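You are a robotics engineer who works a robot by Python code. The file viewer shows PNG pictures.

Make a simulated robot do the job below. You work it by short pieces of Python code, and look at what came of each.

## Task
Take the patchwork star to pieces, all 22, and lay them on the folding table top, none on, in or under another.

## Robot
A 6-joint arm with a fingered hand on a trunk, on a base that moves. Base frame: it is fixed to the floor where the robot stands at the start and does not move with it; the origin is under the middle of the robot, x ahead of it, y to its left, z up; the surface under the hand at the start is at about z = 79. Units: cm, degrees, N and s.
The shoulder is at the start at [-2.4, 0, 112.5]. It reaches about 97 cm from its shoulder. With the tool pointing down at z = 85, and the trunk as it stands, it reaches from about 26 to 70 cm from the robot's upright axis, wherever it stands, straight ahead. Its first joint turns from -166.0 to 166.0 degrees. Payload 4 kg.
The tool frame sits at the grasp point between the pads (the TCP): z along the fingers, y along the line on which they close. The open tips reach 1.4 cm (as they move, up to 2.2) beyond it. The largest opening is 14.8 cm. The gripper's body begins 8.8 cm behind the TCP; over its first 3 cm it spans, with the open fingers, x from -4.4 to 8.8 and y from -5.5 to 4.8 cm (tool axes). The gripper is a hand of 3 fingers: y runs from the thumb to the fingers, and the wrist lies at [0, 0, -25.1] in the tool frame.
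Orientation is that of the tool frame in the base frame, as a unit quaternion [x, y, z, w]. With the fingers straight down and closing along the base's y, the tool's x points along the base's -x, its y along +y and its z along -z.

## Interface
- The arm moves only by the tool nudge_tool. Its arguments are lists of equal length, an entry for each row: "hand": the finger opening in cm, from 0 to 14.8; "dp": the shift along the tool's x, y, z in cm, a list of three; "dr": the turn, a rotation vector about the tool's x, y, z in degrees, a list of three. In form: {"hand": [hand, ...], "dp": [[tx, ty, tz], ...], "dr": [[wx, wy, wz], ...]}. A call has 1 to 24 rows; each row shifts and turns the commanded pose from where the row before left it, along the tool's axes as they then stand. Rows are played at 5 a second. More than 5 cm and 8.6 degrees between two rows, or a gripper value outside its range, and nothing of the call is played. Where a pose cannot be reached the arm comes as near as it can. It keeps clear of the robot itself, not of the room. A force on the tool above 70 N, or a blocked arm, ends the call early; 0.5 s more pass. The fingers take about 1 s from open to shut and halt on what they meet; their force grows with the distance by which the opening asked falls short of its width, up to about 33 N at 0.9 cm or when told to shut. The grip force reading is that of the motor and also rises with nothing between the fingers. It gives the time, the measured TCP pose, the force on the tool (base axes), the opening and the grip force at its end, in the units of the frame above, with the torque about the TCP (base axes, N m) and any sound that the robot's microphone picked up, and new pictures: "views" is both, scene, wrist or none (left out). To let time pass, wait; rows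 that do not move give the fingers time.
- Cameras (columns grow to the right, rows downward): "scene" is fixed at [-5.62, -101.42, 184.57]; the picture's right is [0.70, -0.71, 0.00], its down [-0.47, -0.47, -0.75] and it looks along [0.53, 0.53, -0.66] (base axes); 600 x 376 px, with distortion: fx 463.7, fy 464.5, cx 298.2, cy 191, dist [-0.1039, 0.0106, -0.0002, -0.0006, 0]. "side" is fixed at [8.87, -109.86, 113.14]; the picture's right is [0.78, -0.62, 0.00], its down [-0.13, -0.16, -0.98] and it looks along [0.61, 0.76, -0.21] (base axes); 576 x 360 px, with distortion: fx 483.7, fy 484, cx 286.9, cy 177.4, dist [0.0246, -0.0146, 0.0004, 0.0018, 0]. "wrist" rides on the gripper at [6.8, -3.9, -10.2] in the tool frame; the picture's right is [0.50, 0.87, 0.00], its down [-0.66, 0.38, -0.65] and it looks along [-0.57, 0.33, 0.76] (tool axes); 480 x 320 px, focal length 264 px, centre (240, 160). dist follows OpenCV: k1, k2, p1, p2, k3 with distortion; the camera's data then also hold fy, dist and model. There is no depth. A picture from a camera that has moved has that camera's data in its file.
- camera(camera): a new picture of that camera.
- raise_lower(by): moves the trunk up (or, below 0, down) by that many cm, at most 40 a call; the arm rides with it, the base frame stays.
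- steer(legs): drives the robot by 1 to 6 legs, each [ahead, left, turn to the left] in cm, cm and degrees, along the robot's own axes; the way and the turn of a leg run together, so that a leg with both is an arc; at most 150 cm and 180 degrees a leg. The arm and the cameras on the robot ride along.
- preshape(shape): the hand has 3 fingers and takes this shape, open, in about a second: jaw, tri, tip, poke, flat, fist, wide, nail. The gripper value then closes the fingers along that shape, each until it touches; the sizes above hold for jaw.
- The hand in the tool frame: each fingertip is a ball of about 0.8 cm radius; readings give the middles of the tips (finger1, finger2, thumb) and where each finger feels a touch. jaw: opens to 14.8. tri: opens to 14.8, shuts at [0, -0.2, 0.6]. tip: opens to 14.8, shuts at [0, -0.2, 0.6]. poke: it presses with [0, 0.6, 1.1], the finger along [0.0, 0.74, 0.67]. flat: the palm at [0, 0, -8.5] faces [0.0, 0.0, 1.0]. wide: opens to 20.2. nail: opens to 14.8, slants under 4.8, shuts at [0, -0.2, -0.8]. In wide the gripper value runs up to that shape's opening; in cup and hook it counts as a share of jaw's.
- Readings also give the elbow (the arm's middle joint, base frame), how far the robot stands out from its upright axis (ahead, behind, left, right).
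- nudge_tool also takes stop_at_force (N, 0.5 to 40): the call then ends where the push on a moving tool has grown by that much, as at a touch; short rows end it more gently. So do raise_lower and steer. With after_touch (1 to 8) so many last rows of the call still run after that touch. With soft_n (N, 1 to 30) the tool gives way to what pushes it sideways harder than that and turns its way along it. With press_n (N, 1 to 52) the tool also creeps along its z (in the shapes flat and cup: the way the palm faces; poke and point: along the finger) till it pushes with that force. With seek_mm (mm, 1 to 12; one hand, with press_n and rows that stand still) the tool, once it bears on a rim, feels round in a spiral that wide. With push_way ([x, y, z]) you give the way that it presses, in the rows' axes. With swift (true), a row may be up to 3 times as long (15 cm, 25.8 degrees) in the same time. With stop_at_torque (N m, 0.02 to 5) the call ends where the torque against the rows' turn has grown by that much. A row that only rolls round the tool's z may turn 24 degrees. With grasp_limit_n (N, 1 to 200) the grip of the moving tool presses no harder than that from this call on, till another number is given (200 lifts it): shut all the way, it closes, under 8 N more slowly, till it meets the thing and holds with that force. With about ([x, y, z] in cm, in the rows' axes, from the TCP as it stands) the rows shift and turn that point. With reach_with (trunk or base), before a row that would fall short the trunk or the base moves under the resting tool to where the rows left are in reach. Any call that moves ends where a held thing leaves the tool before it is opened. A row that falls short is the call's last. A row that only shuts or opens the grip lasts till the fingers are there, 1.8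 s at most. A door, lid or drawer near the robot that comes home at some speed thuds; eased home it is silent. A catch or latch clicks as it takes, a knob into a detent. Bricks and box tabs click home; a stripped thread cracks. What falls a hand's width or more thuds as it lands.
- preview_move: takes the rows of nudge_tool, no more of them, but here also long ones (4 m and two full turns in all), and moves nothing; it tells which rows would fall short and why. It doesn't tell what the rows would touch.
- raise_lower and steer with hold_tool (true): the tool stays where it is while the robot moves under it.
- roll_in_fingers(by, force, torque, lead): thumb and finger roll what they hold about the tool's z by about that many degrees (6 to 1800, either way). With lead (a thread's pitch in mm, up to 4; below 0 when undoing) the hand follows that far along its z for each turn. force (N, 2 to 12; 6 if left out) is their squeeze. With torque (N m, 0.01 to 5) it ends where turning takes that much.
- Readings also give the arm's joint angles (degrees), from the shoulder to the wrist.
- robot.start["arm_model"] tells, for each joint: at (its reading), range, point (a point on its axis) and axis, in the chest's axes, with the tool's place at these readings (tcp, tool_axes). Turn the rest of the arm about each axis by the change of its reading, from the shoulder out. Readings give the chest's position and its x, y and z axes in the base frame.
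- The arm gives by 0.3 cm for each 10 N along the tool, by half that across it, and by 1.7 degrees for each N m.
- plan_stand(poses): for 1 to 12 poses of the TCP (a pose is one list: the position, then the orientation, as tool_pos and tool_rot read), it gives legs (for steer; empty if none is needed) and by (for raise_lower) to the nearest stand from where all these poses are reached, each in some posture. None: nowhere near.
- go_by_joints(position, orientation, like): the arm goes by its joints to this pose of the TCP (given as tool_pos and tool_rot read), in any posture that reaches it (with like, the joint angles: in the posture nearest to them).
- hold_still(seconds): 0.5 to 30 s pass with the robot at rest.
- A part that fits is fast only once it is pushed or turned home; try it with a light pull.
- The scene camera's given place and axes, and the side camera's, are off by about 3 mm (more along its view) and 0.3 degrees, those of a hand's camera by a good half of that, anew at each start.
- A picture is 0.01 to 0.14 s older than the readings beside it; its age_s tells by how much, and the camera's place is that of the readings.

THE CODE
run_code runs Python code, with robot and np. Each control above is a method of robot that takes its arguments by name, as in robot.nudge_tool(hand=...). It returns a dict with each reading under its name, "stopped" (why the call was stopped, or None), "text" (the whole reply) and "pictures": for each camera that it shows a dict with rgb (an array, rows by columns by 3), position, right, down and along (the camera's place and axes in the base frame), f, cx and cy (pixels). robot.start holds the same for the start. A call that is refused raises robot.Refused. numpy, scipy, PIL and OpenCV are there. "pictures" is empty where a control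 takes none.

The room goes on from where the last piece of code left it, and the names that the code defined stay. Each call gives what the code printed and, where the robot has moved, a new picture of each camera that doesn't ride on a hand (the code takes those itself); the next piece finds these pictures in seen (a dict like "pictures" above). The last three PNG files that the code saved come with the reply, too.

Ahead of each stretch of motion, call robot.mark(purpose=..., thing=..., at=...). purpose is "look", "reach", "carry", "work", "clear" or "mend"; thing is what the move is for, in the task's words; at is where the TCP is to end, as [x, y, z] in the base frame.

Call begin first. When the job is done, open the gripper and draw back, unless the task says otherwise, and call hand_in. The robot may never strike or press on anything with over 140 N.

Request:
begin()

```text
The code runs in /workdir/runs/start0.
t: 0.0
tool_pos: [41.79, 6.3, 109.24]
tool_rot: [0.0, 1.0, -0.001, 0.0]
ft_force: [-0.1, 0.1, 0.8]
wrist_torque: [-0.02, 0.0, -0.03]
grip_width: 14.8
grasp_force: 0.0
shape: jaw
fingertips: [[7.09, 4.09, 0.59], [-7.12, 4.09, 0.63], [0.01, -8.23, 0.6]]
joint angles: [-8.8, 6.3, 0.0, 105.5, -1.3, 60.6, -80.6]
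elbow: [10.46, 1.15, 148.05]
trunk travel left (down, up): [-27.5, 4.2]
robot x, y, heading: [-0.15, -0.11, -0.1]
stands out: [50.0, 27.8, 34.0, 26.0]
chest position: [-5.52, -0.04, 112.94]
chest axes: [[0.9912, 0.0, -0.1322], [0.0, 1.0, 0.0], [0.1322, 0.0, 0.9912]]
at 0 s; pictures: scene, side
```

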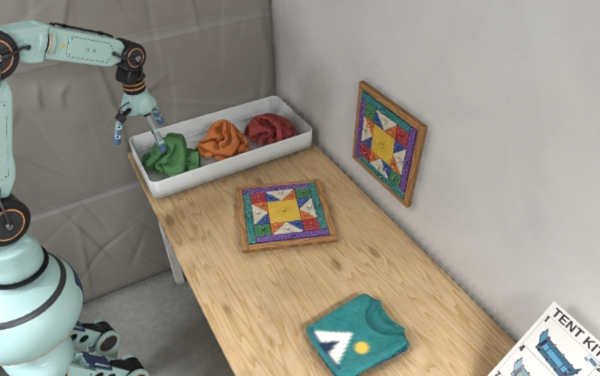

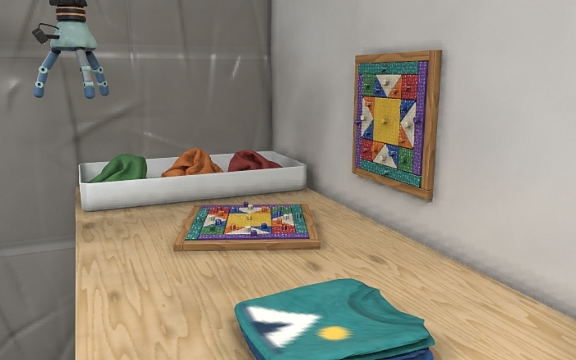

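```python
import numpy as np, cv2
from PIL import Image
print(robot.start.keys())
print(robot.start['text'])
for k,v in robot.start['pictures'].items():
    print(k,{a:b for a,b in v.items() if a!='rgb'})
print(robot.start['arm_model'])
def save(name,rgb,box=None,s=1):
    im=Image.fromarray(np.asarray(rgb).astype(np.uint8))
    if box: im=im.crop(box)
    im=im.resize((int(im.width*s),int(im.height*s)),Image.BICUBIC)
    im.save(name)
sc=robot.start['pictures']['scene']; sd=robot.start['pictures']['side']
save('a.png',sc['rgb'],(220,165,360,265),8)
save('b.png',sd['rgb'],(160,180,340,265),7)
w=robot.camera(camera='wrist')
print(w.keys()); print(w['text'])
wp=w['pictures']['wrist']; print({a:b for a,b in wp.items() if a!='rgb'})
save('c.png',wp['rgb'],None,2.5)
```

```text
dict_keys(['stopped', 'text', 't', 'tool_pos', 'tool_rot', 'ft_force', 'wrist_torque', 'grip_width', 'grasp_force', 'shape', 'fingertips', 'joint angles', 'elbow', 'trunk travel left (down, up)', 'robot x, y, heading', 'stands out', 'chest position', 'chest axes', 'pictures', 'arm_model'])
t: 0.0
tool_pos: [41.79, 6.3, 109.24]
tool_rot: [0.0, 1.0, -0.001, 0.0]
ft_force: [-0.1, 0.1, 0.8]
wrist_torque: [-0.02, 0.0, -0.03]
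grip_width: 14.8
grasp_force: 0.0
shape: jaw
fingertips: [[7.09, 4.09, 0.59], [-7.12, 4.09, 0.63], [0.01, -8.23, 0.6]]
joint angles: [-8.8, 6.3, 0.0, 105.5, -1.3, 60.6, -80.6]
elbow: [10.46, 1.15, 148.05]
trunk travel left (down, up): [-27.5, 4.2]
robot x, y, heading: [-0.15, -0.11, -0.1]
stands out: [50.0, 27.8, 34.0, 26.0]
chest position: [-5.52, -0.04, 112.94]
chest axes: [[0.9912, 0.0, -0.1322], [0.0, 1.0, 0.0], [0.1322, 0.0, 0.9912]]
scene {'position': array([  -5.62, -101.42,  184.57]), 'right': array([ 0.704 , -0.7102,  0.    ]), 'down': array([-0.4695, -0.4654, -0.7504]), 'along': array([ 0.5329,  0.5282, -0.661 ]), 'f': 463.7, 'cx': 298.2, 'cy': 191.0, 'fy': 464.5, 'dist': array([-0.1039,  0.0106, -0.0002, -0.0006,  0.    ]), 'model': 'radial', 'age_s': 0.041}
wrist {'position': array([ 34.9 ,   2.46, 119.35]), 'right': array([-4.997e-01,  8.662e-01, -3.000e-04]), 'down': array([0.6553, 0.3782, 0.6539]), 'along': array([ 0.5665,  0.3266, -0.7566]), 'f': 264.2, 'cx': 240.0, 'cy': 160.0, 'age_s': 0.028}
side {'position': array([   8.87, -109.86,  113.14]), 'right': array([ 0.7812, -0.6243,  0.    ]), 'down': array([-0.1315, -0.1646, -0.9776]), 'along': array([ 0.6103,  0.7636, -0.2107]), 'f': 483.7, 'cx': 286.9, 'cy': 177.4, 'fy': 484.0, 'dist': array([ 0.0246, -0.0146,  0.0004,  0.0018,  0.    ]), 'model': 'radial', 'age_s': 0.024}
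{'at': [-8.81, 6.34, 0.0, 105.49, -1.34, 60.64, -80.6], 'range': [[-164.0, 164.0], [-84.0, 118.0], [0.0, 0.0], [2.0, 147.0], [-164.0, 164.0], [-115.0, 115.0], [-172.0, 172.0]], 'point': [[3.0, 0.0, -16.75], [3.0, 0.0, 0.0], [4.23, 0.19, 11.16], [10.82, 1.21, 36.79], [22.36, 3.0, 36.21], [43.92, 6.34, 27.46], [44.85, 6.34, 20.53]], 'axis': [[0.0, 0.0, -1.0], [-0.1531, 0.9882, 0.0], [0.0, 0.0, 0.0], [-0.1531, 0.9882, 0.0], [0.9173, 0.1421, -0.372], [-0.1617, 0.9866, -0.0217], [0.1326, 0.0, -0.9912]], 'slides': [False, False, False, False, False, False, False], 'tcp': [47.25, 6.34, 2.62], 'tool_axes': [[-0.9912, 0.0002, -0.1326], [0.0002, 1.0, 0.0], [0.1326, 0.0, -0.9912]]}
dict_keys(['stopped', 'text', 'taken', 'pictures'])
taken
{'position': array([ 34.9 ,   2.46, 119.35]), 'right': array([-4.997e-01,  8.662e-01, -3.000e-04]), 'down': array([0.6553, 0.3782, 0.6539]), 'along': array([ 0.5665,  0.3266, -0.7566]), 'f': 264.2, 'cx': 240.0, 'cy': 160.0, 'age_s': 0.028}
at 0 s; pictures: a.png, b.png, c.png
```

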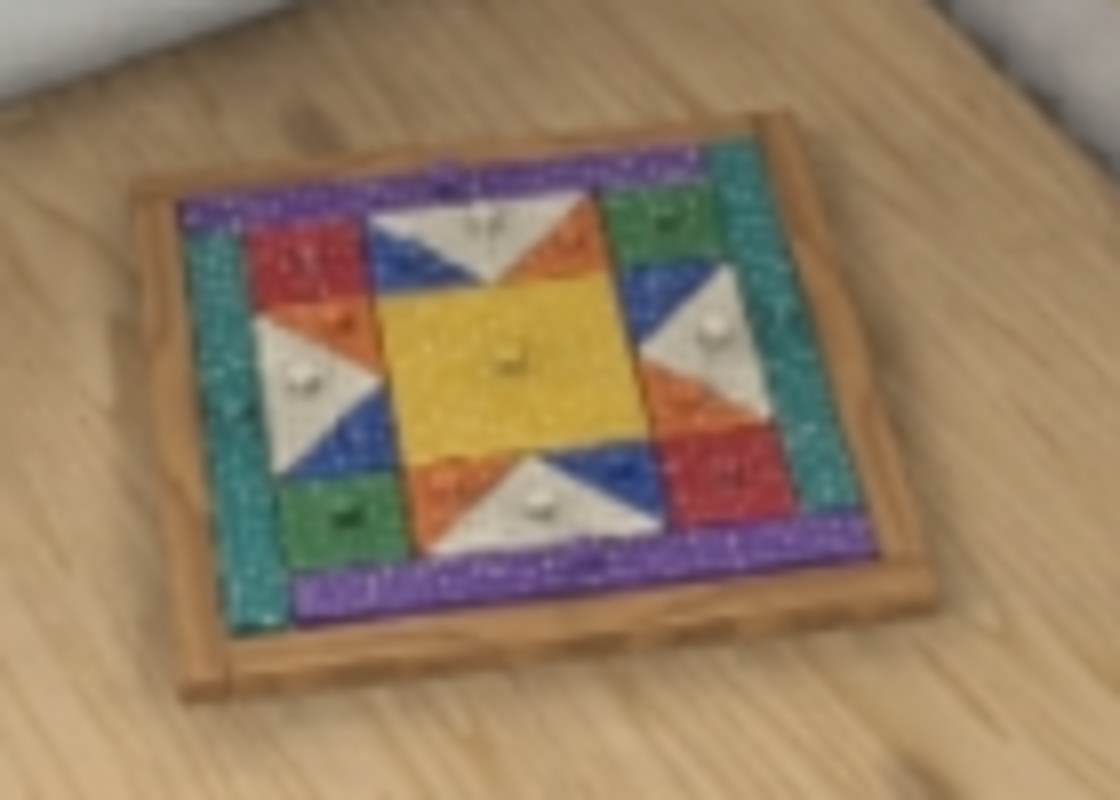

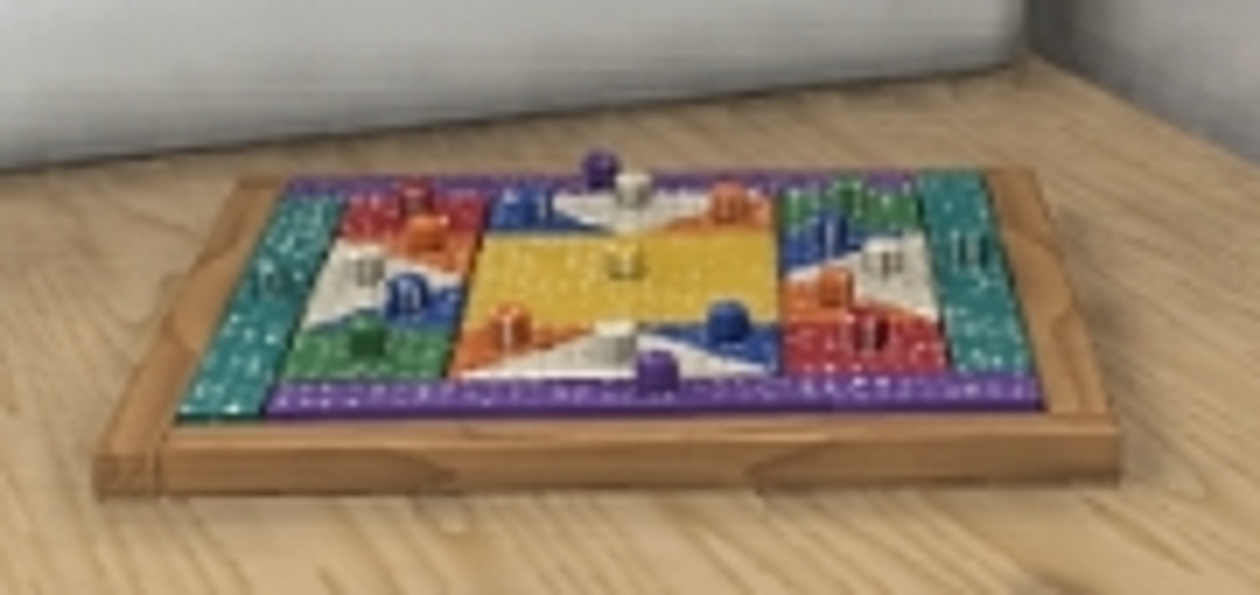

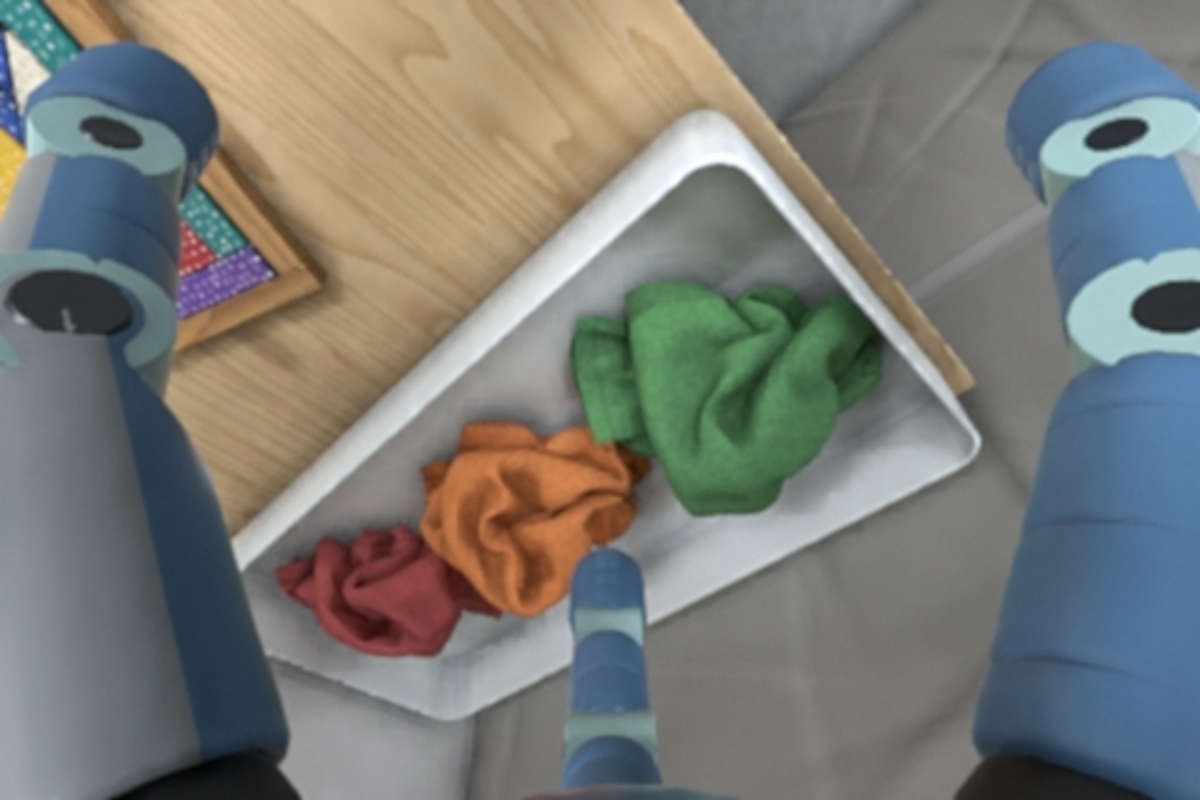

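```python
from scipy.spatial.transform import Rotation as Rot
def proj(c,P):
    P=np.asarray(P,float); d=P-np.array(c['position'])
    x=d@np.array(c['right']); y=d@np.array(c['down']); z=d@np.array(c['along'])
    x=x/z; y=y/z
    if 'dist' in c:
        k1,k2,p1,p2,k3=c['dist']; r2=x*x+y*y
        rad=1+k1*r2+k2*r2*r2+k3*r2**3
        x,y=x*rad+2*p1*x*y+p2*(r2+2*x*x), y*rad+p1*(r2+2*y*y)+2*p2*x*y
    return np.stack([c['cx']+c['f']*x, c['cy']+c.get('fy',c['f'])*y],-1)
def ray(c,uv):
    uv=np.asarray(uv,float)
    x=(uv[...,0]-c['cx'])/c['f']; y=(uv[...,1]-c['cy'])/c.get('fy',c['f'])
    if 'dist' in c:
        k1,k2,p1,p2,k3=c['dist']; x0,y0=x.copy(),y.copy()
        for _ in range(20):
            r2=x*x+y*y; rad=1+k1*r2+k2*r2*r2+k3*r2**3
            x=(x0-(2*p1*x*y+p2*(r2+2*x*x)))/rad; y=(y0-(p1*(r2+2*y*y)+2*p2*x*y))/rad
    d=x[...,None]*np.array(c['right'])+y[...,None]*np.array(c['down'])+np.array(c['along'])
    return d/np.linalg.norm(d,axis=-1,keepdims=True)
def onz(c,uv,z):
    d=ray(c,uv); p=np.array(c['position']); t=(z-p[2])/d[...,2]
    return p+d*t[...,None]
def tri(obs):
    A=np.zeros((3,3)); b=np.zeros(3)
    for c,uv in obs:
        d=ray(c,np.array(uv,float)); M=np.eye(3)-np.outer(d,d); A+=M; b+=M@np.array(c['position'])
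    P=np.linalg.solve(A,b)
    return P,[np.round(proj(c,P)-uv,2) for c,uv in obs]
def top(c,z,xr,yr,s,grid=5):
    # image: up = +x, left = +y
    xs=np.arange(xr[1],xr[0],-1/s); ys=np.arange(yr[1],yr[0],-1/s)
    X,Y=np.meshgrid(xs,ys,indexing='ij'); P=np.stack([X,Y,np.full_like(X,z)],-1)
    uv=proj(c,P).astype(np.float32)
    behind=((P-np.array(c['position']))@np.array(c['along']))<0.5
    uv[behind]=-100
    im=cv2.remap(np.ascontiguousarray(c['rgb']).astype(np.uint8),uv[...,0],uv[...,1],cv2.INTER_CUBIC)
    if grid:
        ov=im.copy()
        for x in np.arange(np.ceil(xr[0]/grid)*grid,xr[1],grid):
            r=int(round((xr[1]-x)*s)); cv2.line(ov,(0,r),(im.shape[1],r),(255,255,255),1); cv2.putText(im,f'{x:g}',(2,r-2),0,0.4,(0,0,0),1);cv2.putText(ov,f'{x:g}',(2,r-2),0,0.4,(0,0,0),1)
        for y in np.arange(np.ceil(yr[0]/grid)*grid,yr[1],grid):
            r=int(round((yr[1]-y)*s)); cv2.line(ov,(r,0),(r,im.shape[0]),(255,255,255),1); cv2.putText(im,f'{y:g}',(r+2,12),0,0.4,(0,0,0),1);cv2.putText(ov,f'{y:g}',(r+2,12),0,0.4,(0,0,0),1)
        im=cv2.addWeighted(im,0.65,ov,0.35,0)
    return im
A=lambda u,v:(220+(u+.5)/8-.5,165+(v+.5)/8-.5)
B=lambda u,v:(160+(u+.5)/7-.5,180+(v+.5)/7-.5)
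for n,a,b in [('TL',(130,185),(240,178)),('TR',(792,112),(1030,168)),('BR',(935,580),(1120,432)),('BL',(180,682),(95,457)),('BRbot',(938,606),(1118,482)),('BLbot',(182,700),(97,498)),
   ('knobW',(542,497),(616,328)),('knobWl',(305,372),(365,250)),('knobWr',(714,323),(885,243))]:
    print(n,tri([(sc,A(*a)),(sd,B(*b))]))
save('a.png',top(sc,79,(15,110),(-100,40),9))
save('b.png',top(sd,79,(15,110),(-100,40),9))
save('c.png',sd['rgb'],(345,40,455,210),6)
```

```text
TL (array([64.82259844, -1.50920084, 80.11208129]), [array([ 0.32, -0.14]), array([-0.43,  0.15])])
TR (array([ 88.43875105, -18.3931897 ,  80.07895333]), [array([ 0.25, -0.07]), array([-0.3,  0.1])])
BR (array([ 72.02673601, -41.21320213,  79.83405217]), [array([ 0.45, -0.1 ]), array([-0.63,  0.17])])
BL (array([ 48.13538628, -24.47648685,  79.77287164]), [array([ 0.08, -0.02]), array([-0.09,  0.06])])
BRbot (array([ 72.06261225, -41.29121002,  78.35124758]), [array([ 0.07, -0.  ]), array([-0.04,  0.05])])
BLbot (array([ 48.25974407, -24.24931144,  78.45487883]), [array([0.01, 0.01]), array([0.01, 0.03])])
knobW (array([ 63.27562442, -28.43919994,  81.52719228]), [array([ 0.13, -0.04]), array([-0.15,  0.07])])
knobWl (array([ 61.38987633, -16.75925693,  81.59830078]), [array([ 0.1 , -0.04]), array([-0.12,  0.06])])
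knobWr (array([ 75.17914182, -26.36637148,  81.48380964]), [array([ 0.39, -0.11]), array([-0.51,  0.15])])
at 0 s; pictures: a.png, b.png, c.png
```

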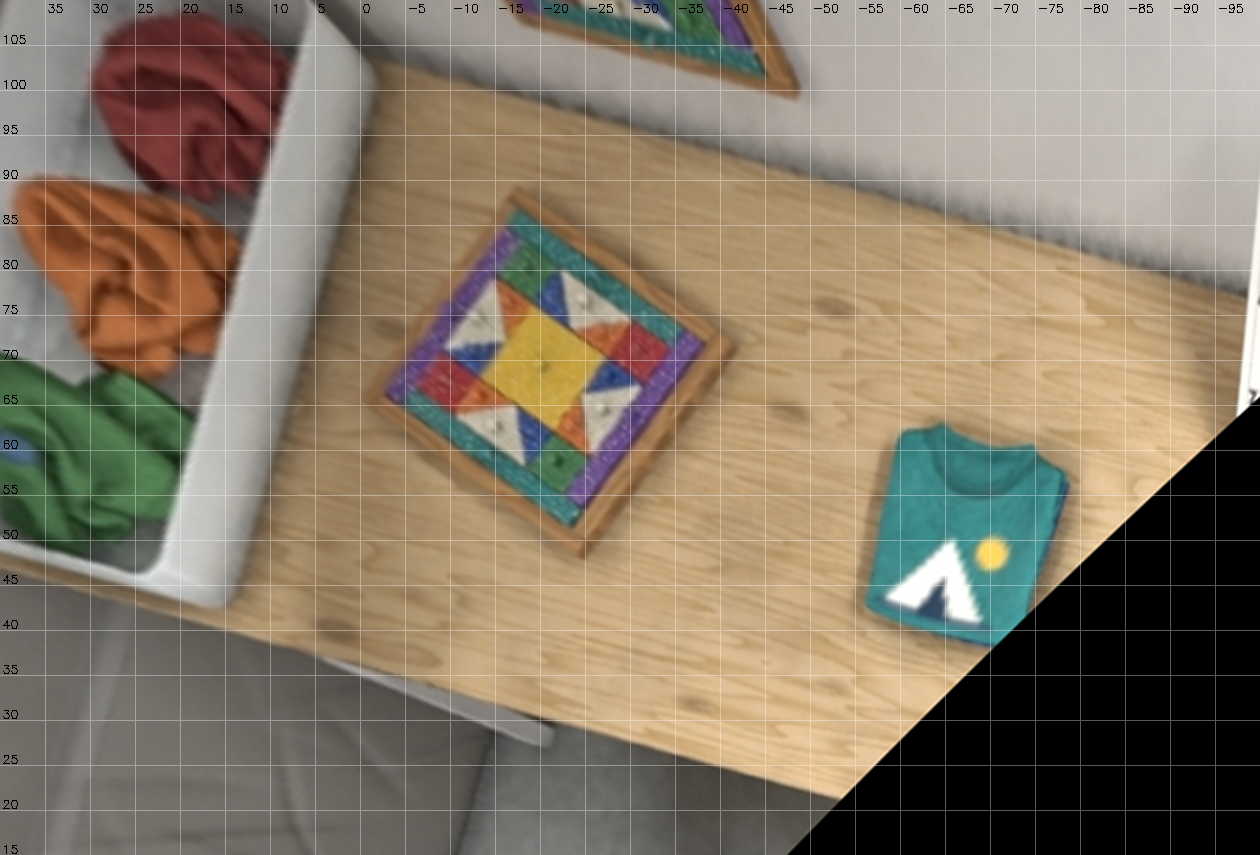

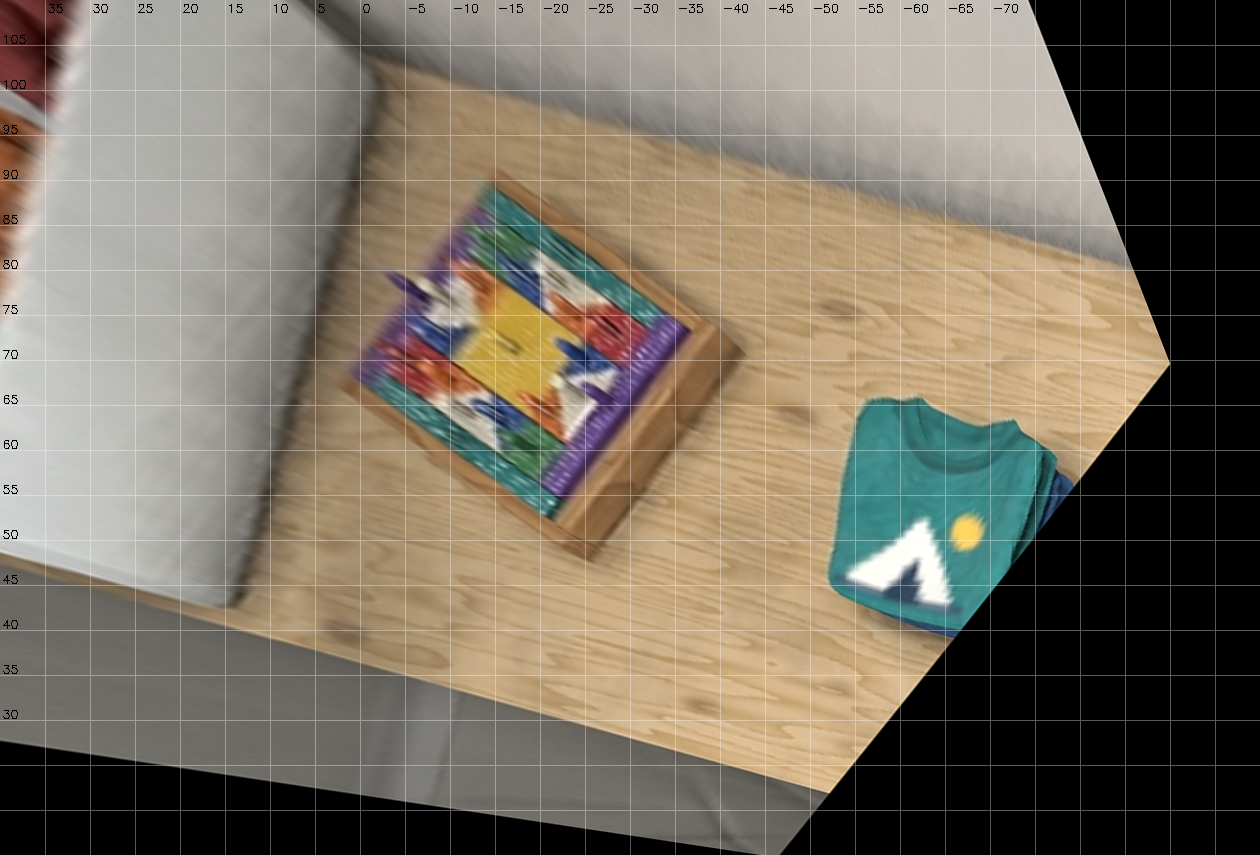

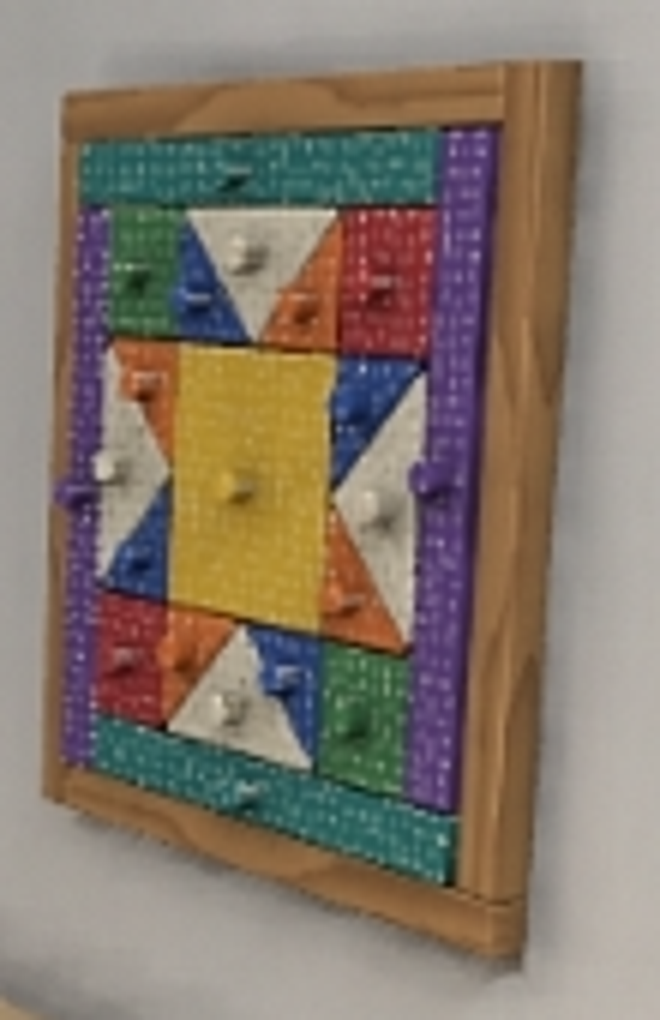

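```python
save('a.png',sc['rgb'],(0,0,300,376),3.2)
def Rdown(yaw):  # yaw 0: tool x=-X, y=+Y
    return Rot.from_euler('z',yaw,degrees=True)*Rot.from_quat([0,1,0,0])
def pose(p,yaw): return list(map(float,p))+list(map(float,Rdown(yaw).as_quat()))
for ps in ([[81,-26,81]],[[81,-26,81],[78,-10,81],[79,-17,81],[45,-20,80]],[[81,-26,81],[78,-10,81],[79,-17,81],[45,-20,80],[40,-45,80],[75,-55,80]]):
    r=robot.plan_stand(poses=[pose(p,0) for p in ps]); print(r['text'])
Rc=Rot.from_quat(robot.start['tool_rot']); pc=np.array(robot.start['tool_pos'])
for p in ([81,-26,81],[68,-21,81],[60,-21,81]):
    r=robot.preview_move(hand=[5],dp=[list(Rc.inv().apply(np.array(p)-pc))],dr=[[0,0,0]]); print(p,r['text'])
```

```text
legs: [[30.0, -15.0, 0.0]]
by: -20.0
legs: [[37.5, 7.5, 0.0]]
by: -20.0
legs: [[22.5, -22.5, 0.0]]
by: -20.0
[81, -26, 81] would fall short: row 1 (row 1: the arm is stretched; short by 18.8 cm and 0.0 degrees; no clear posture reaches the last pose from here; it does with the base 30.0 cm ahead and 0.0 to the left; with reach_with the robot looks for a place from which the rows are in reach)
fingertips at the last pose, as now bent (base frame): [[73.9, -21.8, 80.4], [88.1, -21.8, 80.4], [81.0, -34.1, 80.4]]
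[68, -21, 81] would fall short: row 1 (row 1: the arm is stretched; short by 1.8 cm and 0.0 degrees; no clear posture reaches the last pose from here; it does with the base 10.0 cm ahead and 0.0 to the left; it does with the tool turned by [0.0, -30.0, 0.0] degrees about the base axes; with reach_with the robot looks for a place from which the rows are in reach)
fingertips at the last pose, as now bent (base frame): [[60.9, -16.8, 80.4], [75.1, -16.8, 80.4], [68.0, -29.1, 80.4]]
[60, -21, 81] every row is in reach
fingertips at the last pose, as now bent (base frame): [[52.9, -16.8, 80.4], [67.1, -16.8, 80.4], [60.0, -29.1, 80.4]]
at 0 s; pictures: scene, side, a.png
```

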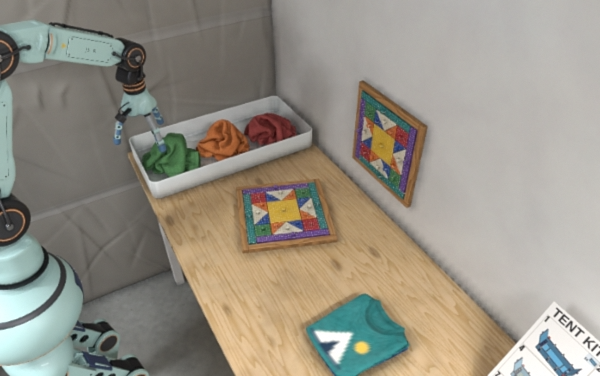

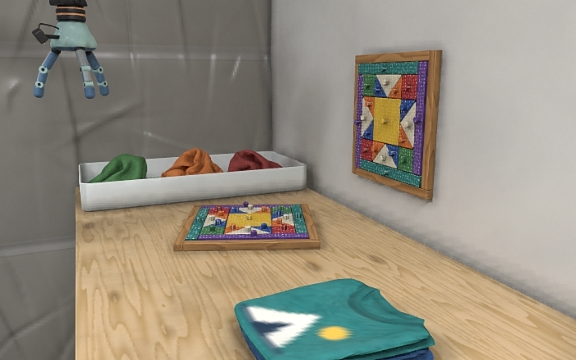

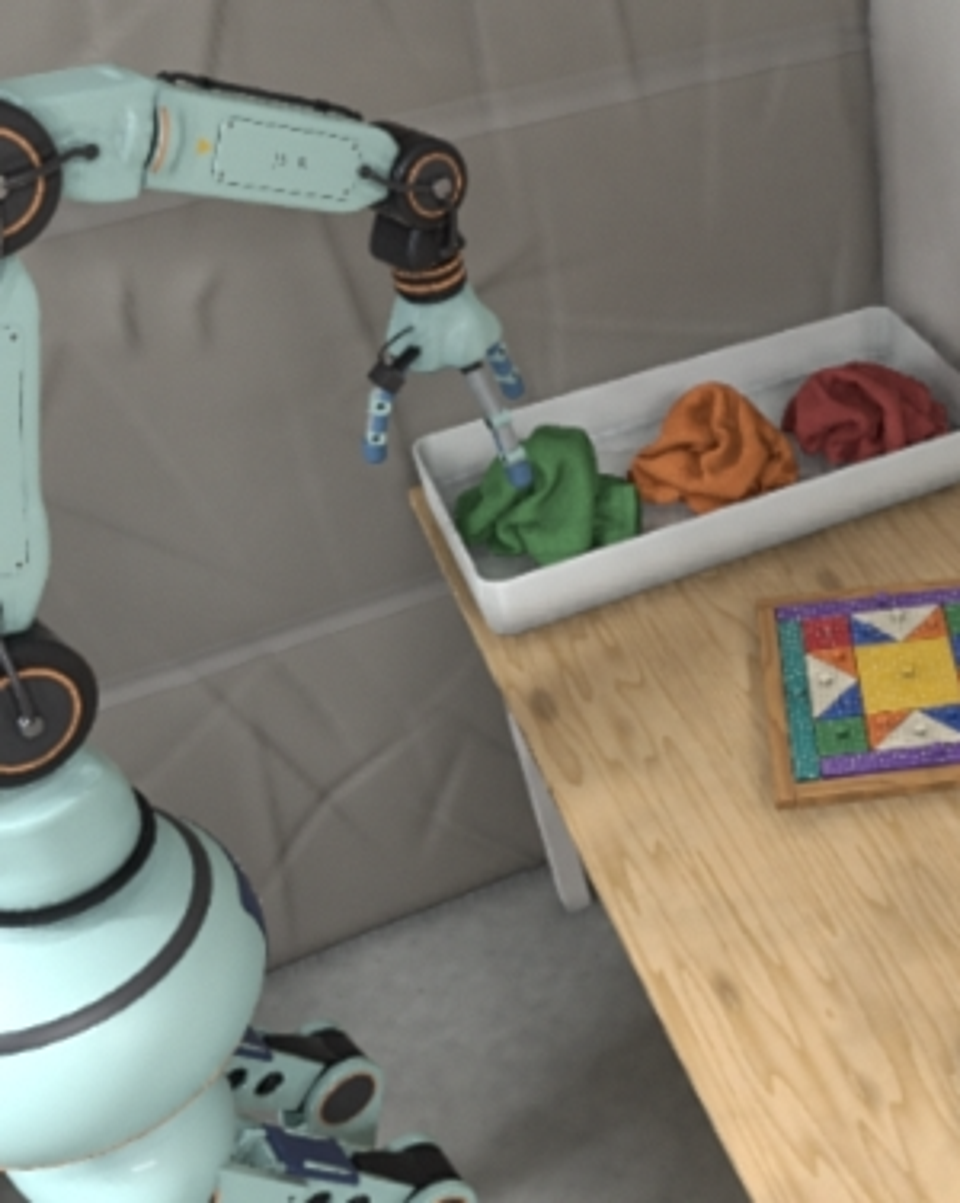

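```python
import time
S=lambda u,v:np.array(((u+.5)/3.2-.5,(v+.5)/3.2-.5))
for n,uv in [('belly',(267,940)),('belly2',(240,1050)),('hip',(235,1140)),('shoulder',(97,690)),('kneeL',(383,1090)),('kneeLc',(348,1098)),('kneeR',(472,1195))]:
    d=ray(sc,S(*uv)); print(n,[ (y,np.round(sc['position']+d*(y-sc['position'][1])/d[1],1).tolist()) for y in (-15,-10,-5,0,5,10,15)])
print('leg foot',onz(sc,S(575,905),0))
ZT=78.5
e=[onz(sc,S(*q),ZT) for q in [(412,495),(510,712),(750,1200)]]; print(e)
e2=[onz(sd,np.array(q,float),ZT) for q in [(76,215),(76,359)]]; print(e2)
d=e[2]-e[0]; ang=np.degrees(np.arctan2(d[0],-d[1])); print(ang)
TH=np.radians(ang); nn=np.array([np.cos(TH),np.sin(TH),0]); tt=np.array([-np.sin(TH),np.cos(TH),0])
print([q@nn for q in e+e2])
def uv2p(u,v,z=0): return nn*u+tt*v+np.array([0,0,z])
def topT(c,z,ur,vr,s,grid=5):
    c2=dict(c); M=np.array([nn,tt,[0,0,1]])
    for k in ('position','right','down','along'): c2[k]=M@np.array(c[k])
    return top(c2,z,ur,vr,s,grid)
save('a.png',topT(sc,ZT,(25,105),(-80,40),10))
```

```text
belly [(-15, [4.7, -15.0, 90.2]), (-10, [5.3, -10.0, 84.8]), (-5, [5.9, -5.0, 79.3]), (0, [6.5, 0.0, 73.8]), (5, [7.1, 5.0, 68.4]), (10, [7.6, 10.0, 62.9]), (15, [8.2, 15.0, 57.5])]
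belly2 [(-15, [-1.1, -15.0, 80.7]), (-10, [-0.8, -10.0, 74.7]), (-5, [-0.6, -5.0, 68.7]), (0, [-0.3, -0.0, 62.7]), (5, [-0.1, 5.0, 56.7]), (10, [0.2, 10.0, 50.7]), (15, [0.5, 15.0, 44.7])]
hip [(-15, [-5.1, -15.0, 71.1]), (-10, [-5.1, -10.0, 64.6]), (-5, [-5.1, -5.0, 58.0]), (0, [-5.0, 0.0, 51.4]), (5, [-5.0, 5.0, 44.9]), (10, [-5.0, 10.0, 38.3]), (15, [-4.9, 15.0, 31.8])]
shoulder [(-15, [2.3, -15.0, 119.3]), (-10, [2.8, -10.0, 115.5]), (-5, [3.2, -5.0, 111.7]), (0, [3.7, 0.0, 107.9]), (5, [4.2, 5.0, 104.2]), (10, [4.6, 10.0, 100.4]), (15, [5.1, 15.0, 96.6])]
kneeL [(-15, [7.4, -15.0, 64.8]), (-10, [8.2, -10.0, 57.9]), (-5, [8.9, -5.0, 51.0]), (0, [9.7, 0.0, 44.0]), (5, [10.5, 5.0, 37.1]), (10, [11.2, 10.0, 30.2]), (15, [12.0, 15.0, 23.2])]
kneeLc [(-15, [4.5, -15.0, 66.9]), (-10, [5.0, -10.0, 60.1]), (-5, [5.6, -5.0, 53.3]), (0, [6.2, 0.0, 46.4]), (5, [6.8, 5.0, 39.6]), (10, [7.4, 10.0, 32.8]), (15, [8.0, 15.0, 26.0])]
kneeR [(-15, [10.5, -15.0, 40.6]), (-10, [11.4, -10.0, 32.3]), (-5, [12.4, -5.0, 23.9]), (0, [13.3, 0.0, 15.6]), (5, [14.2, 5.0, 7.3]), (10, [15.2, 10.0, -1.1]), (15, [16.1, 15.0, -9.4])]
leg foot [52.9289363  39.67854582  0.        ]
[array([48.92233051, 44.94027953, 78.5       ]), array([37.26535716,  4.65120535, 78.5       ]), array([ 21.3065812 , -52.89047597,  78.5       ])]
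[array([40.34126029, 13.83223641, 78.5       ]), array([ 22.22924963, -51.27021837,  78.5       ])]
-15.763357200508986
[np.float64(34.87376327643334), np.float64(34.60031015422405), np.float64(34.87376327643334), np.float64(35.06637138444984), np.float64(35.321564941764564)]
at 0 s; pictures: a.png
```

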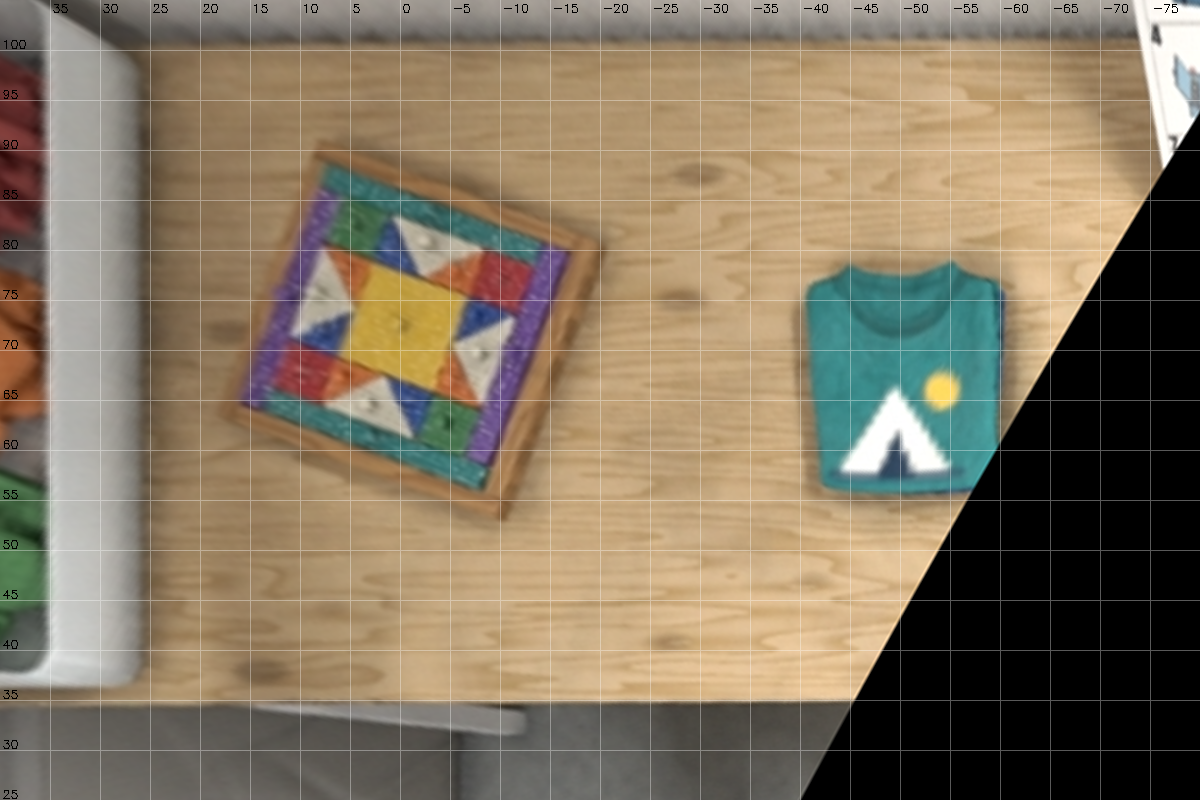

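```python
tgt=uv2p(18,-8); print(tgt)
al=Rot.from_euler('z',7.9,degrees=True).apply(tgt); print(al)
robot.mark(purpose='reach',thing='patchwork star',at=[float(x) for x in uv2p(59.8,-1.7,109.2)])
r=robot.steer(legs=[[float(al[0]),float(al[1]),-15.7]]); print(r['text'])
w1=robot.camera(camera='wrist')['pictures']['wrist']
save('c.png',w1['rgb'],None,2.5)
```

```text
[ 15.14973621 -12.58910215   0.        ]
[ 16.73626051 -10.38737619   0.        ]
t: 1.9
tool_pos: [56.64, -17.98, 109.23]
tool_rot: [0.139, 0.99, 0.0, 0.0]
ft_force: [0.0, 0.1, 0.3]
wrist_torque: [0.03, 0.03, 0.0]
grip_width: 14.8
grasp_force: 0.1
shape: jaw
fingertips: [[7.09, 4.09, 0.59], [-7.12, 4.09, 0.63], [0.01, -8.23, 0.6]]
joint angles: [-8.8, 6.3, 0.0, 105.5, -1.3, 60.6, -80.6]
elbow: [24.74, -14.2, 148.04]
trunk travel left (down, up): [-27.5, 4.2]
robot x, y, heading: [14.37, -12.53, -15.9]
stands out: [50.1, 27.7, 34.0, 26.0]
chest position: [9.58, -11.08, 112.84]
chest axes: [[0.9526, -0.2736, -0.1328], [0.2761, 0.9611, 0.0003], [0.1276, -0.0369, 0.9911]]
at 2 s; pictures: scene, side, c.png
```

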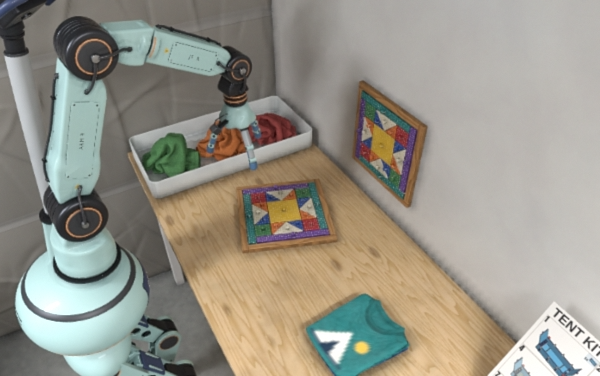

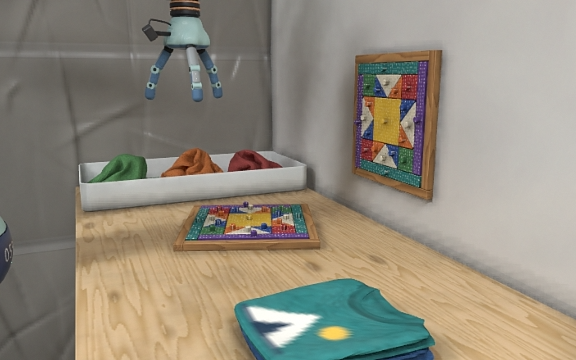

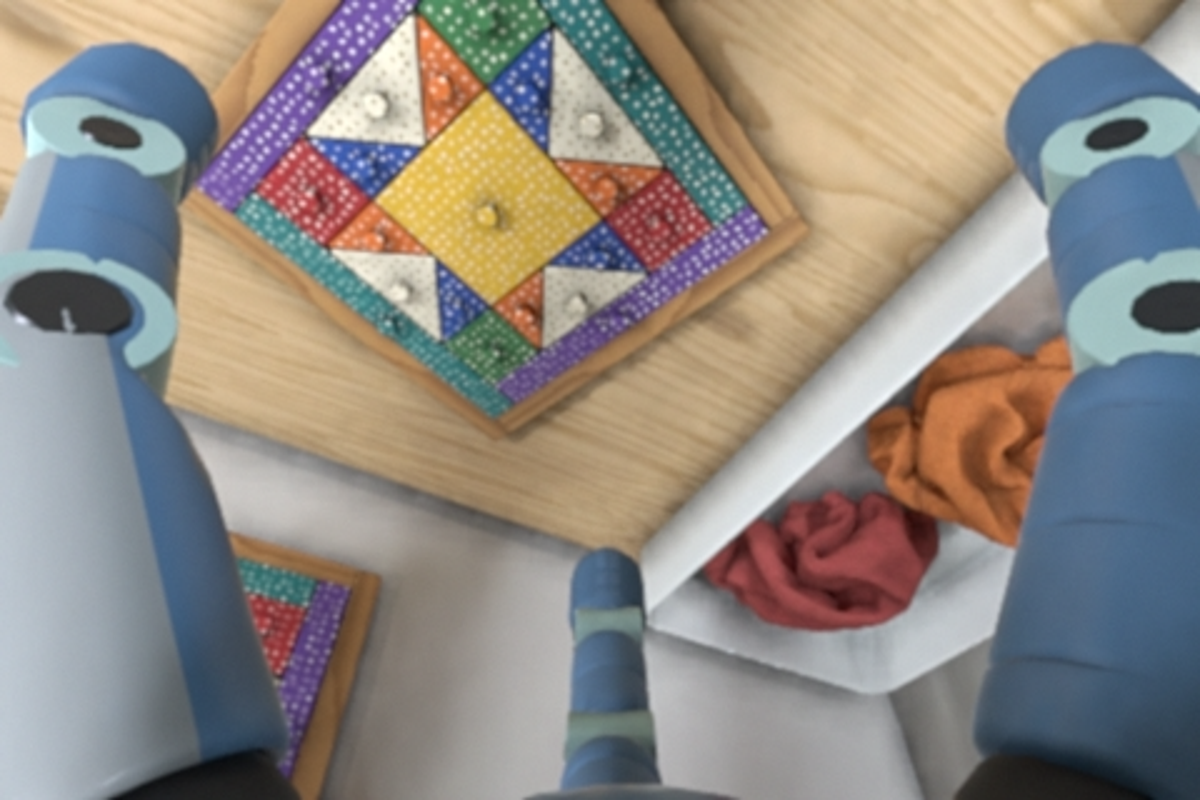

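```python
from scipy.optimize import least_squares
st=r
sc1=seen['scene']; sd1=seen['side']
save('a.png',w1['rgb'],(70,0,330,180),5)
save('b.png',top(w1,80.2,(46,92),(-44,2),22))
print({a:b for a,b in w1.items() if a!='rgb'})
```

```text
{'position': array([ 49.02, -19.91, 119.51]), 'right': array([-2.418e-01,  9.703e-01, -9.000e-04]), 'down': array([0.7342, 0.1835, 0.6536]), 'along': array([ 0.6345,  0.1573, -0.7567]), 'f': 264.2, 'cx': 240.0, 'cy': 160.0, 'age_s': 0.025}
at 2 s; pictures: a.png, b.png
```

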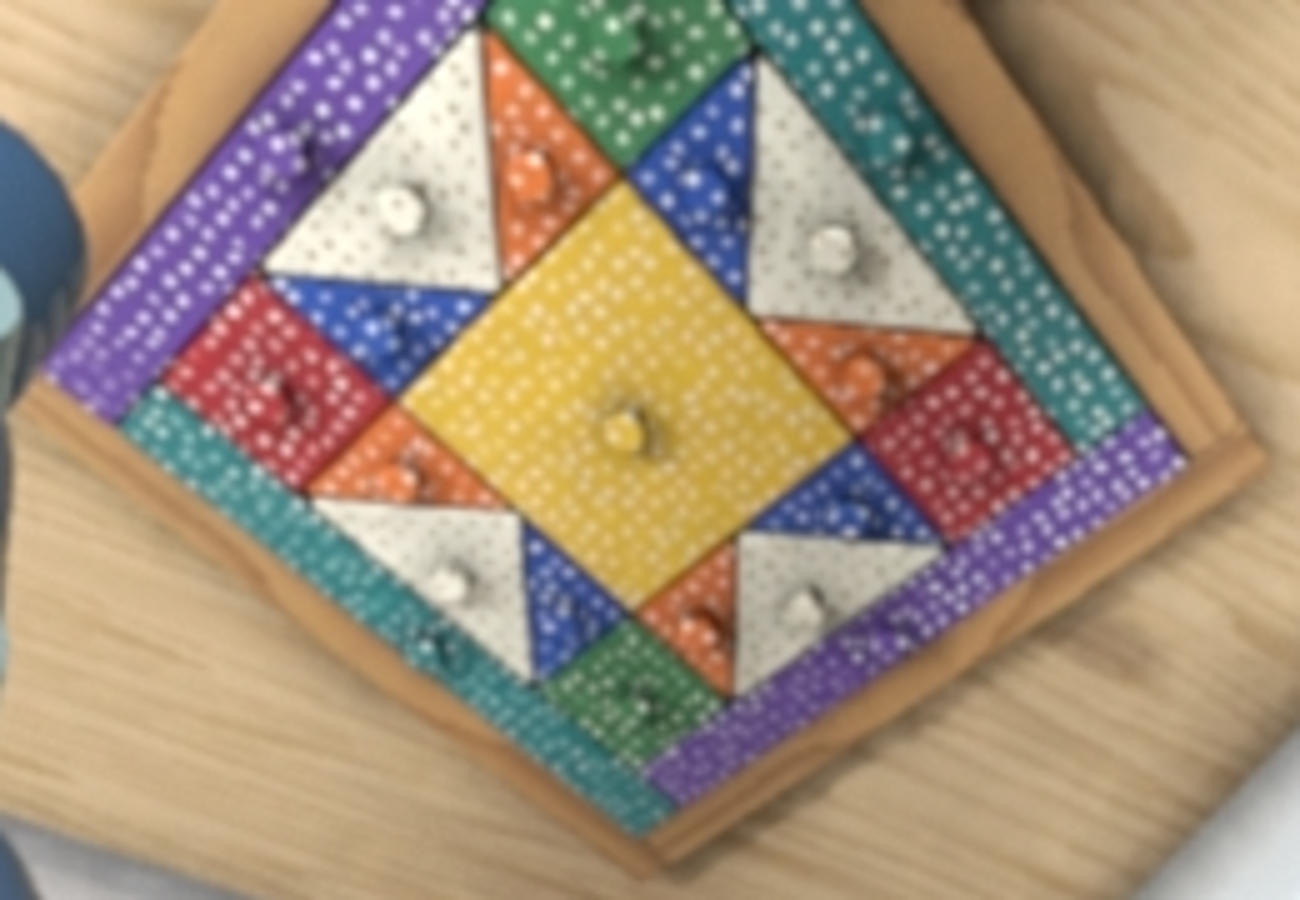

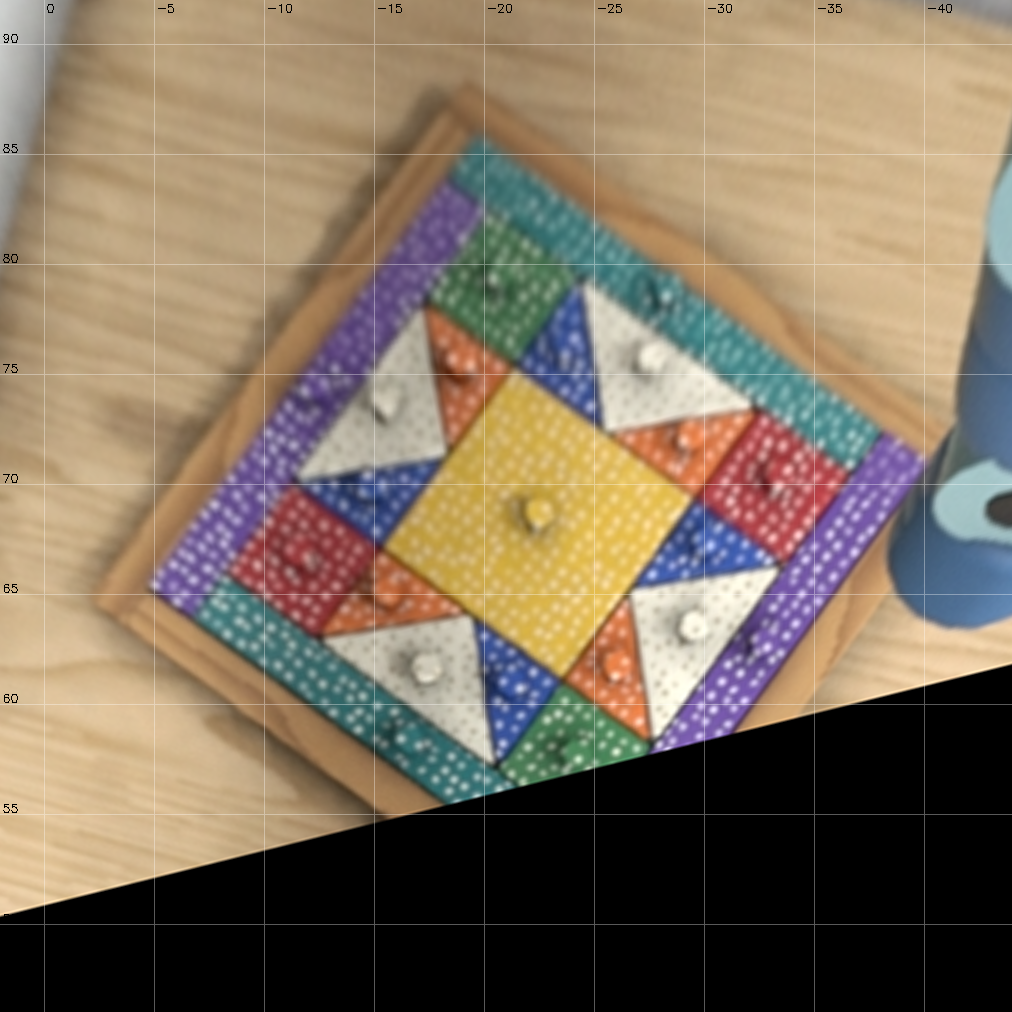

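```python
J=[((-1,-1,0,0),(623,175)),((-1,1,0,0),(857,438)),((1,1,0,0),(634,612)),((1,-1,0,0),(393,402)),
((-2,-1,0,0),(757,52)),((-2,1,0,0),(983,337)),((-1,2,0,0),(945,546)),((1,2,0,0),(730,697)),((2,1,0,0),(538,683)),((2,-1,0,0),(307,495)),((1,-2,0,0),(261,274)),((-1,-2,0,0),(483,23)),
((-2,2,0,0),(1079,455)),((2,2,0,0),(643,772)),((2,-2,0,0),(160,385)),((-2,2,-1,1),(1187,461)),((2,2,1,1),(643,835)),((2,-2,1,-1),(46,378))]
Ju=np.array([(70+(b[0]+.5)/5,(b[1]+.5)/5) for a,b in J]); Jp=np.array([a for a,b in J],float)
def pq2p(x,pq,z):
    pq=np.asarray(pq,float); th=np.radians(x[2]); c,s=np.cos(th),np.sin(th)
    return np.stack([x[0]+c*pq[...,0]-s*pq[...,1],x[1]+s*pq[...,0]+c*pq[...,1],np.broadcast_to(z,pq[...,0].shape)],-1)
def res(x): return (proj(w1,pq2p(x,Jp[:,:2]*x[3]+Jp[:,2:]*x[4],80.2))-Ju).ravel()
f=least_squares(res,[68.2,-22.3,-35.5,5,2.5]); print(f.x,np.round(f.fun,1))
PZ=f.x.copy()
def yaw_of(q):
    R=Rot.from_quat(q)*Rot.from_quat([0,1,0,0]).inv(); return R.as_euler('zyx',degrees=True)[0]
def rows_from(p0,R0,pts):
    dp=[];dr=[];hand=[]; p=np.array(p0,float); R=R0
    for (q,yaw,h) in pts:
        R2=Rdown(yaw); q=np.array(q,float)
        dp.append([float(a) for a in R.inv().apply(q-p)]); dr.append([float(a) for a in (R.inv()*R2).as_rotvec(degrees=True)]); hand.append(float(h)); p=q;R=R2
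    return dict(hand=hand,dp=dp,dr=dr)
def brief(r): print('t',r['t'],'pos',r['tool_pos'],'yaw %.1f'%yaw_of(r['tool_rot']),'q',r['tool_rot'],'F',r['ft_force'],'T',r['wrist_torque'],'w',r['grip_width'],'gf',r['grasp_force'],'stop',r['stopped'])
goal=np.array([PZ[0],PZ[1],90.0])
robot.mark(purpose='reach',thing='yellow centre piece of the patchwork star',at=[float(PZ[0]),float(PZ[1]),82.0])
st=robot.preshape(shape='tip'); print(st['text'])
p0=np.array(st['tool_pos']); y0=yaw_of(st['tool_rot'])
n=8; s=(1-np.cos(np.pi*np.arange(1,n+1)/n))/2
pts=[(p0+(goal-p0)*a,y0+(-30-y0)*a,14.8+(5-14.8)*min(1,a*1.2)) for a in s]
st=robot.nudge_tool(**rows_from(p0,Rot.from_quat(st['tool_rot']),pts),views='wrist'); print(st['text'])
w2=st['pictures']['wrist']; save('c.png',w2['rgb'],None,3)
```

```text
[ 68.31285711 -22.29184404 -35.77277843   5.04758659   2.52195597] [-0.1  0.9 -0.4 -0.1  0.1 -0.1  1.2 -0.1 -0.4 -0.8 -0.  -0.1  1.3 -0.3
  0.8  0.7  0.1  0.8 -0.6  0.3 -0.5  0.4 -0.4 -0.1 -0.5 -0.1 -0.9 -0.7
  1.  -0.3 -0.2  0.5 -0.5  0.3  0.1 -0.8]
t: 2.8
tool_pos: [56.62, -17.98, 109.25]
tool_rot: [0.14, 0.99, 0.0, 0.0]
ft_force: [-0.6, 0.1, 0.0]
wrist_torque: [0.0, 0.0, 0.01]
grip_width: 14.8
grasp_force: 0.0
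shape: tip
fingertips: [[7.09, 4.09, 0.59], [-7.12, 4.09, 0.63], [0.01, -8.23, 0.6]]
joint angles: [-8.8, 6.3, 0.0, 105.5, -1.3, 60.6, -80.6]
elbow: [24.8, -14.12, 147.98]
trunk travel left (down, up): [-27.5, 4.2]
robot x, y, heading: [14.4, -12.57, -15.9]
stands out: [50.0, 27.8, 34.0, 26.0]
chest position: [9.56, -11.06, 112.83]
chest axes: [[0.9526, -0.2739, -0.1323], [0.2763, 0.9611, 0.0], [0.1271, -0.0366, 0.9912]]
t: 4.9
tool_pos: [68.55, -22.21, 89.98]
tool_rot: [0.259, 0.966, -0.001, 0.0]
ft_force: [0.1, 0.2, 0.3]
wrist_torque: [0.0, 0.03, -0.02]
grip_width: 5.14
grasp_force: 2.9
shape: tip
fingertips: [[2.84, 1.7, 0.56], [-2.67, 1.67, 0.6], [0.03, -3.5, 0.58]]
joint angles: [-5.6, 37.7, 0.0, 88.2, -1.1, 46.5, -69.8]
elbow: [41.05, -17.54, 136.18]
joints allow a turn about the tool's z of: [240.0, -100.0]
trunk travel left (down, up): [-27.5, 4.2]
robot x, y, heading: [14.4, -12.56, -15.9]
stands out: [61.3, 27.8, 34.0, 26.0]
chest position: [9.56, -11.06, 112.83]
chest axes: [[0.9526, -0.2739, -0.1322], [0.2763, 0.9611, 0.0], [0.1271, -0.0365, 0.9912]]
at 5 s; pictures: scene, side, c.png
```

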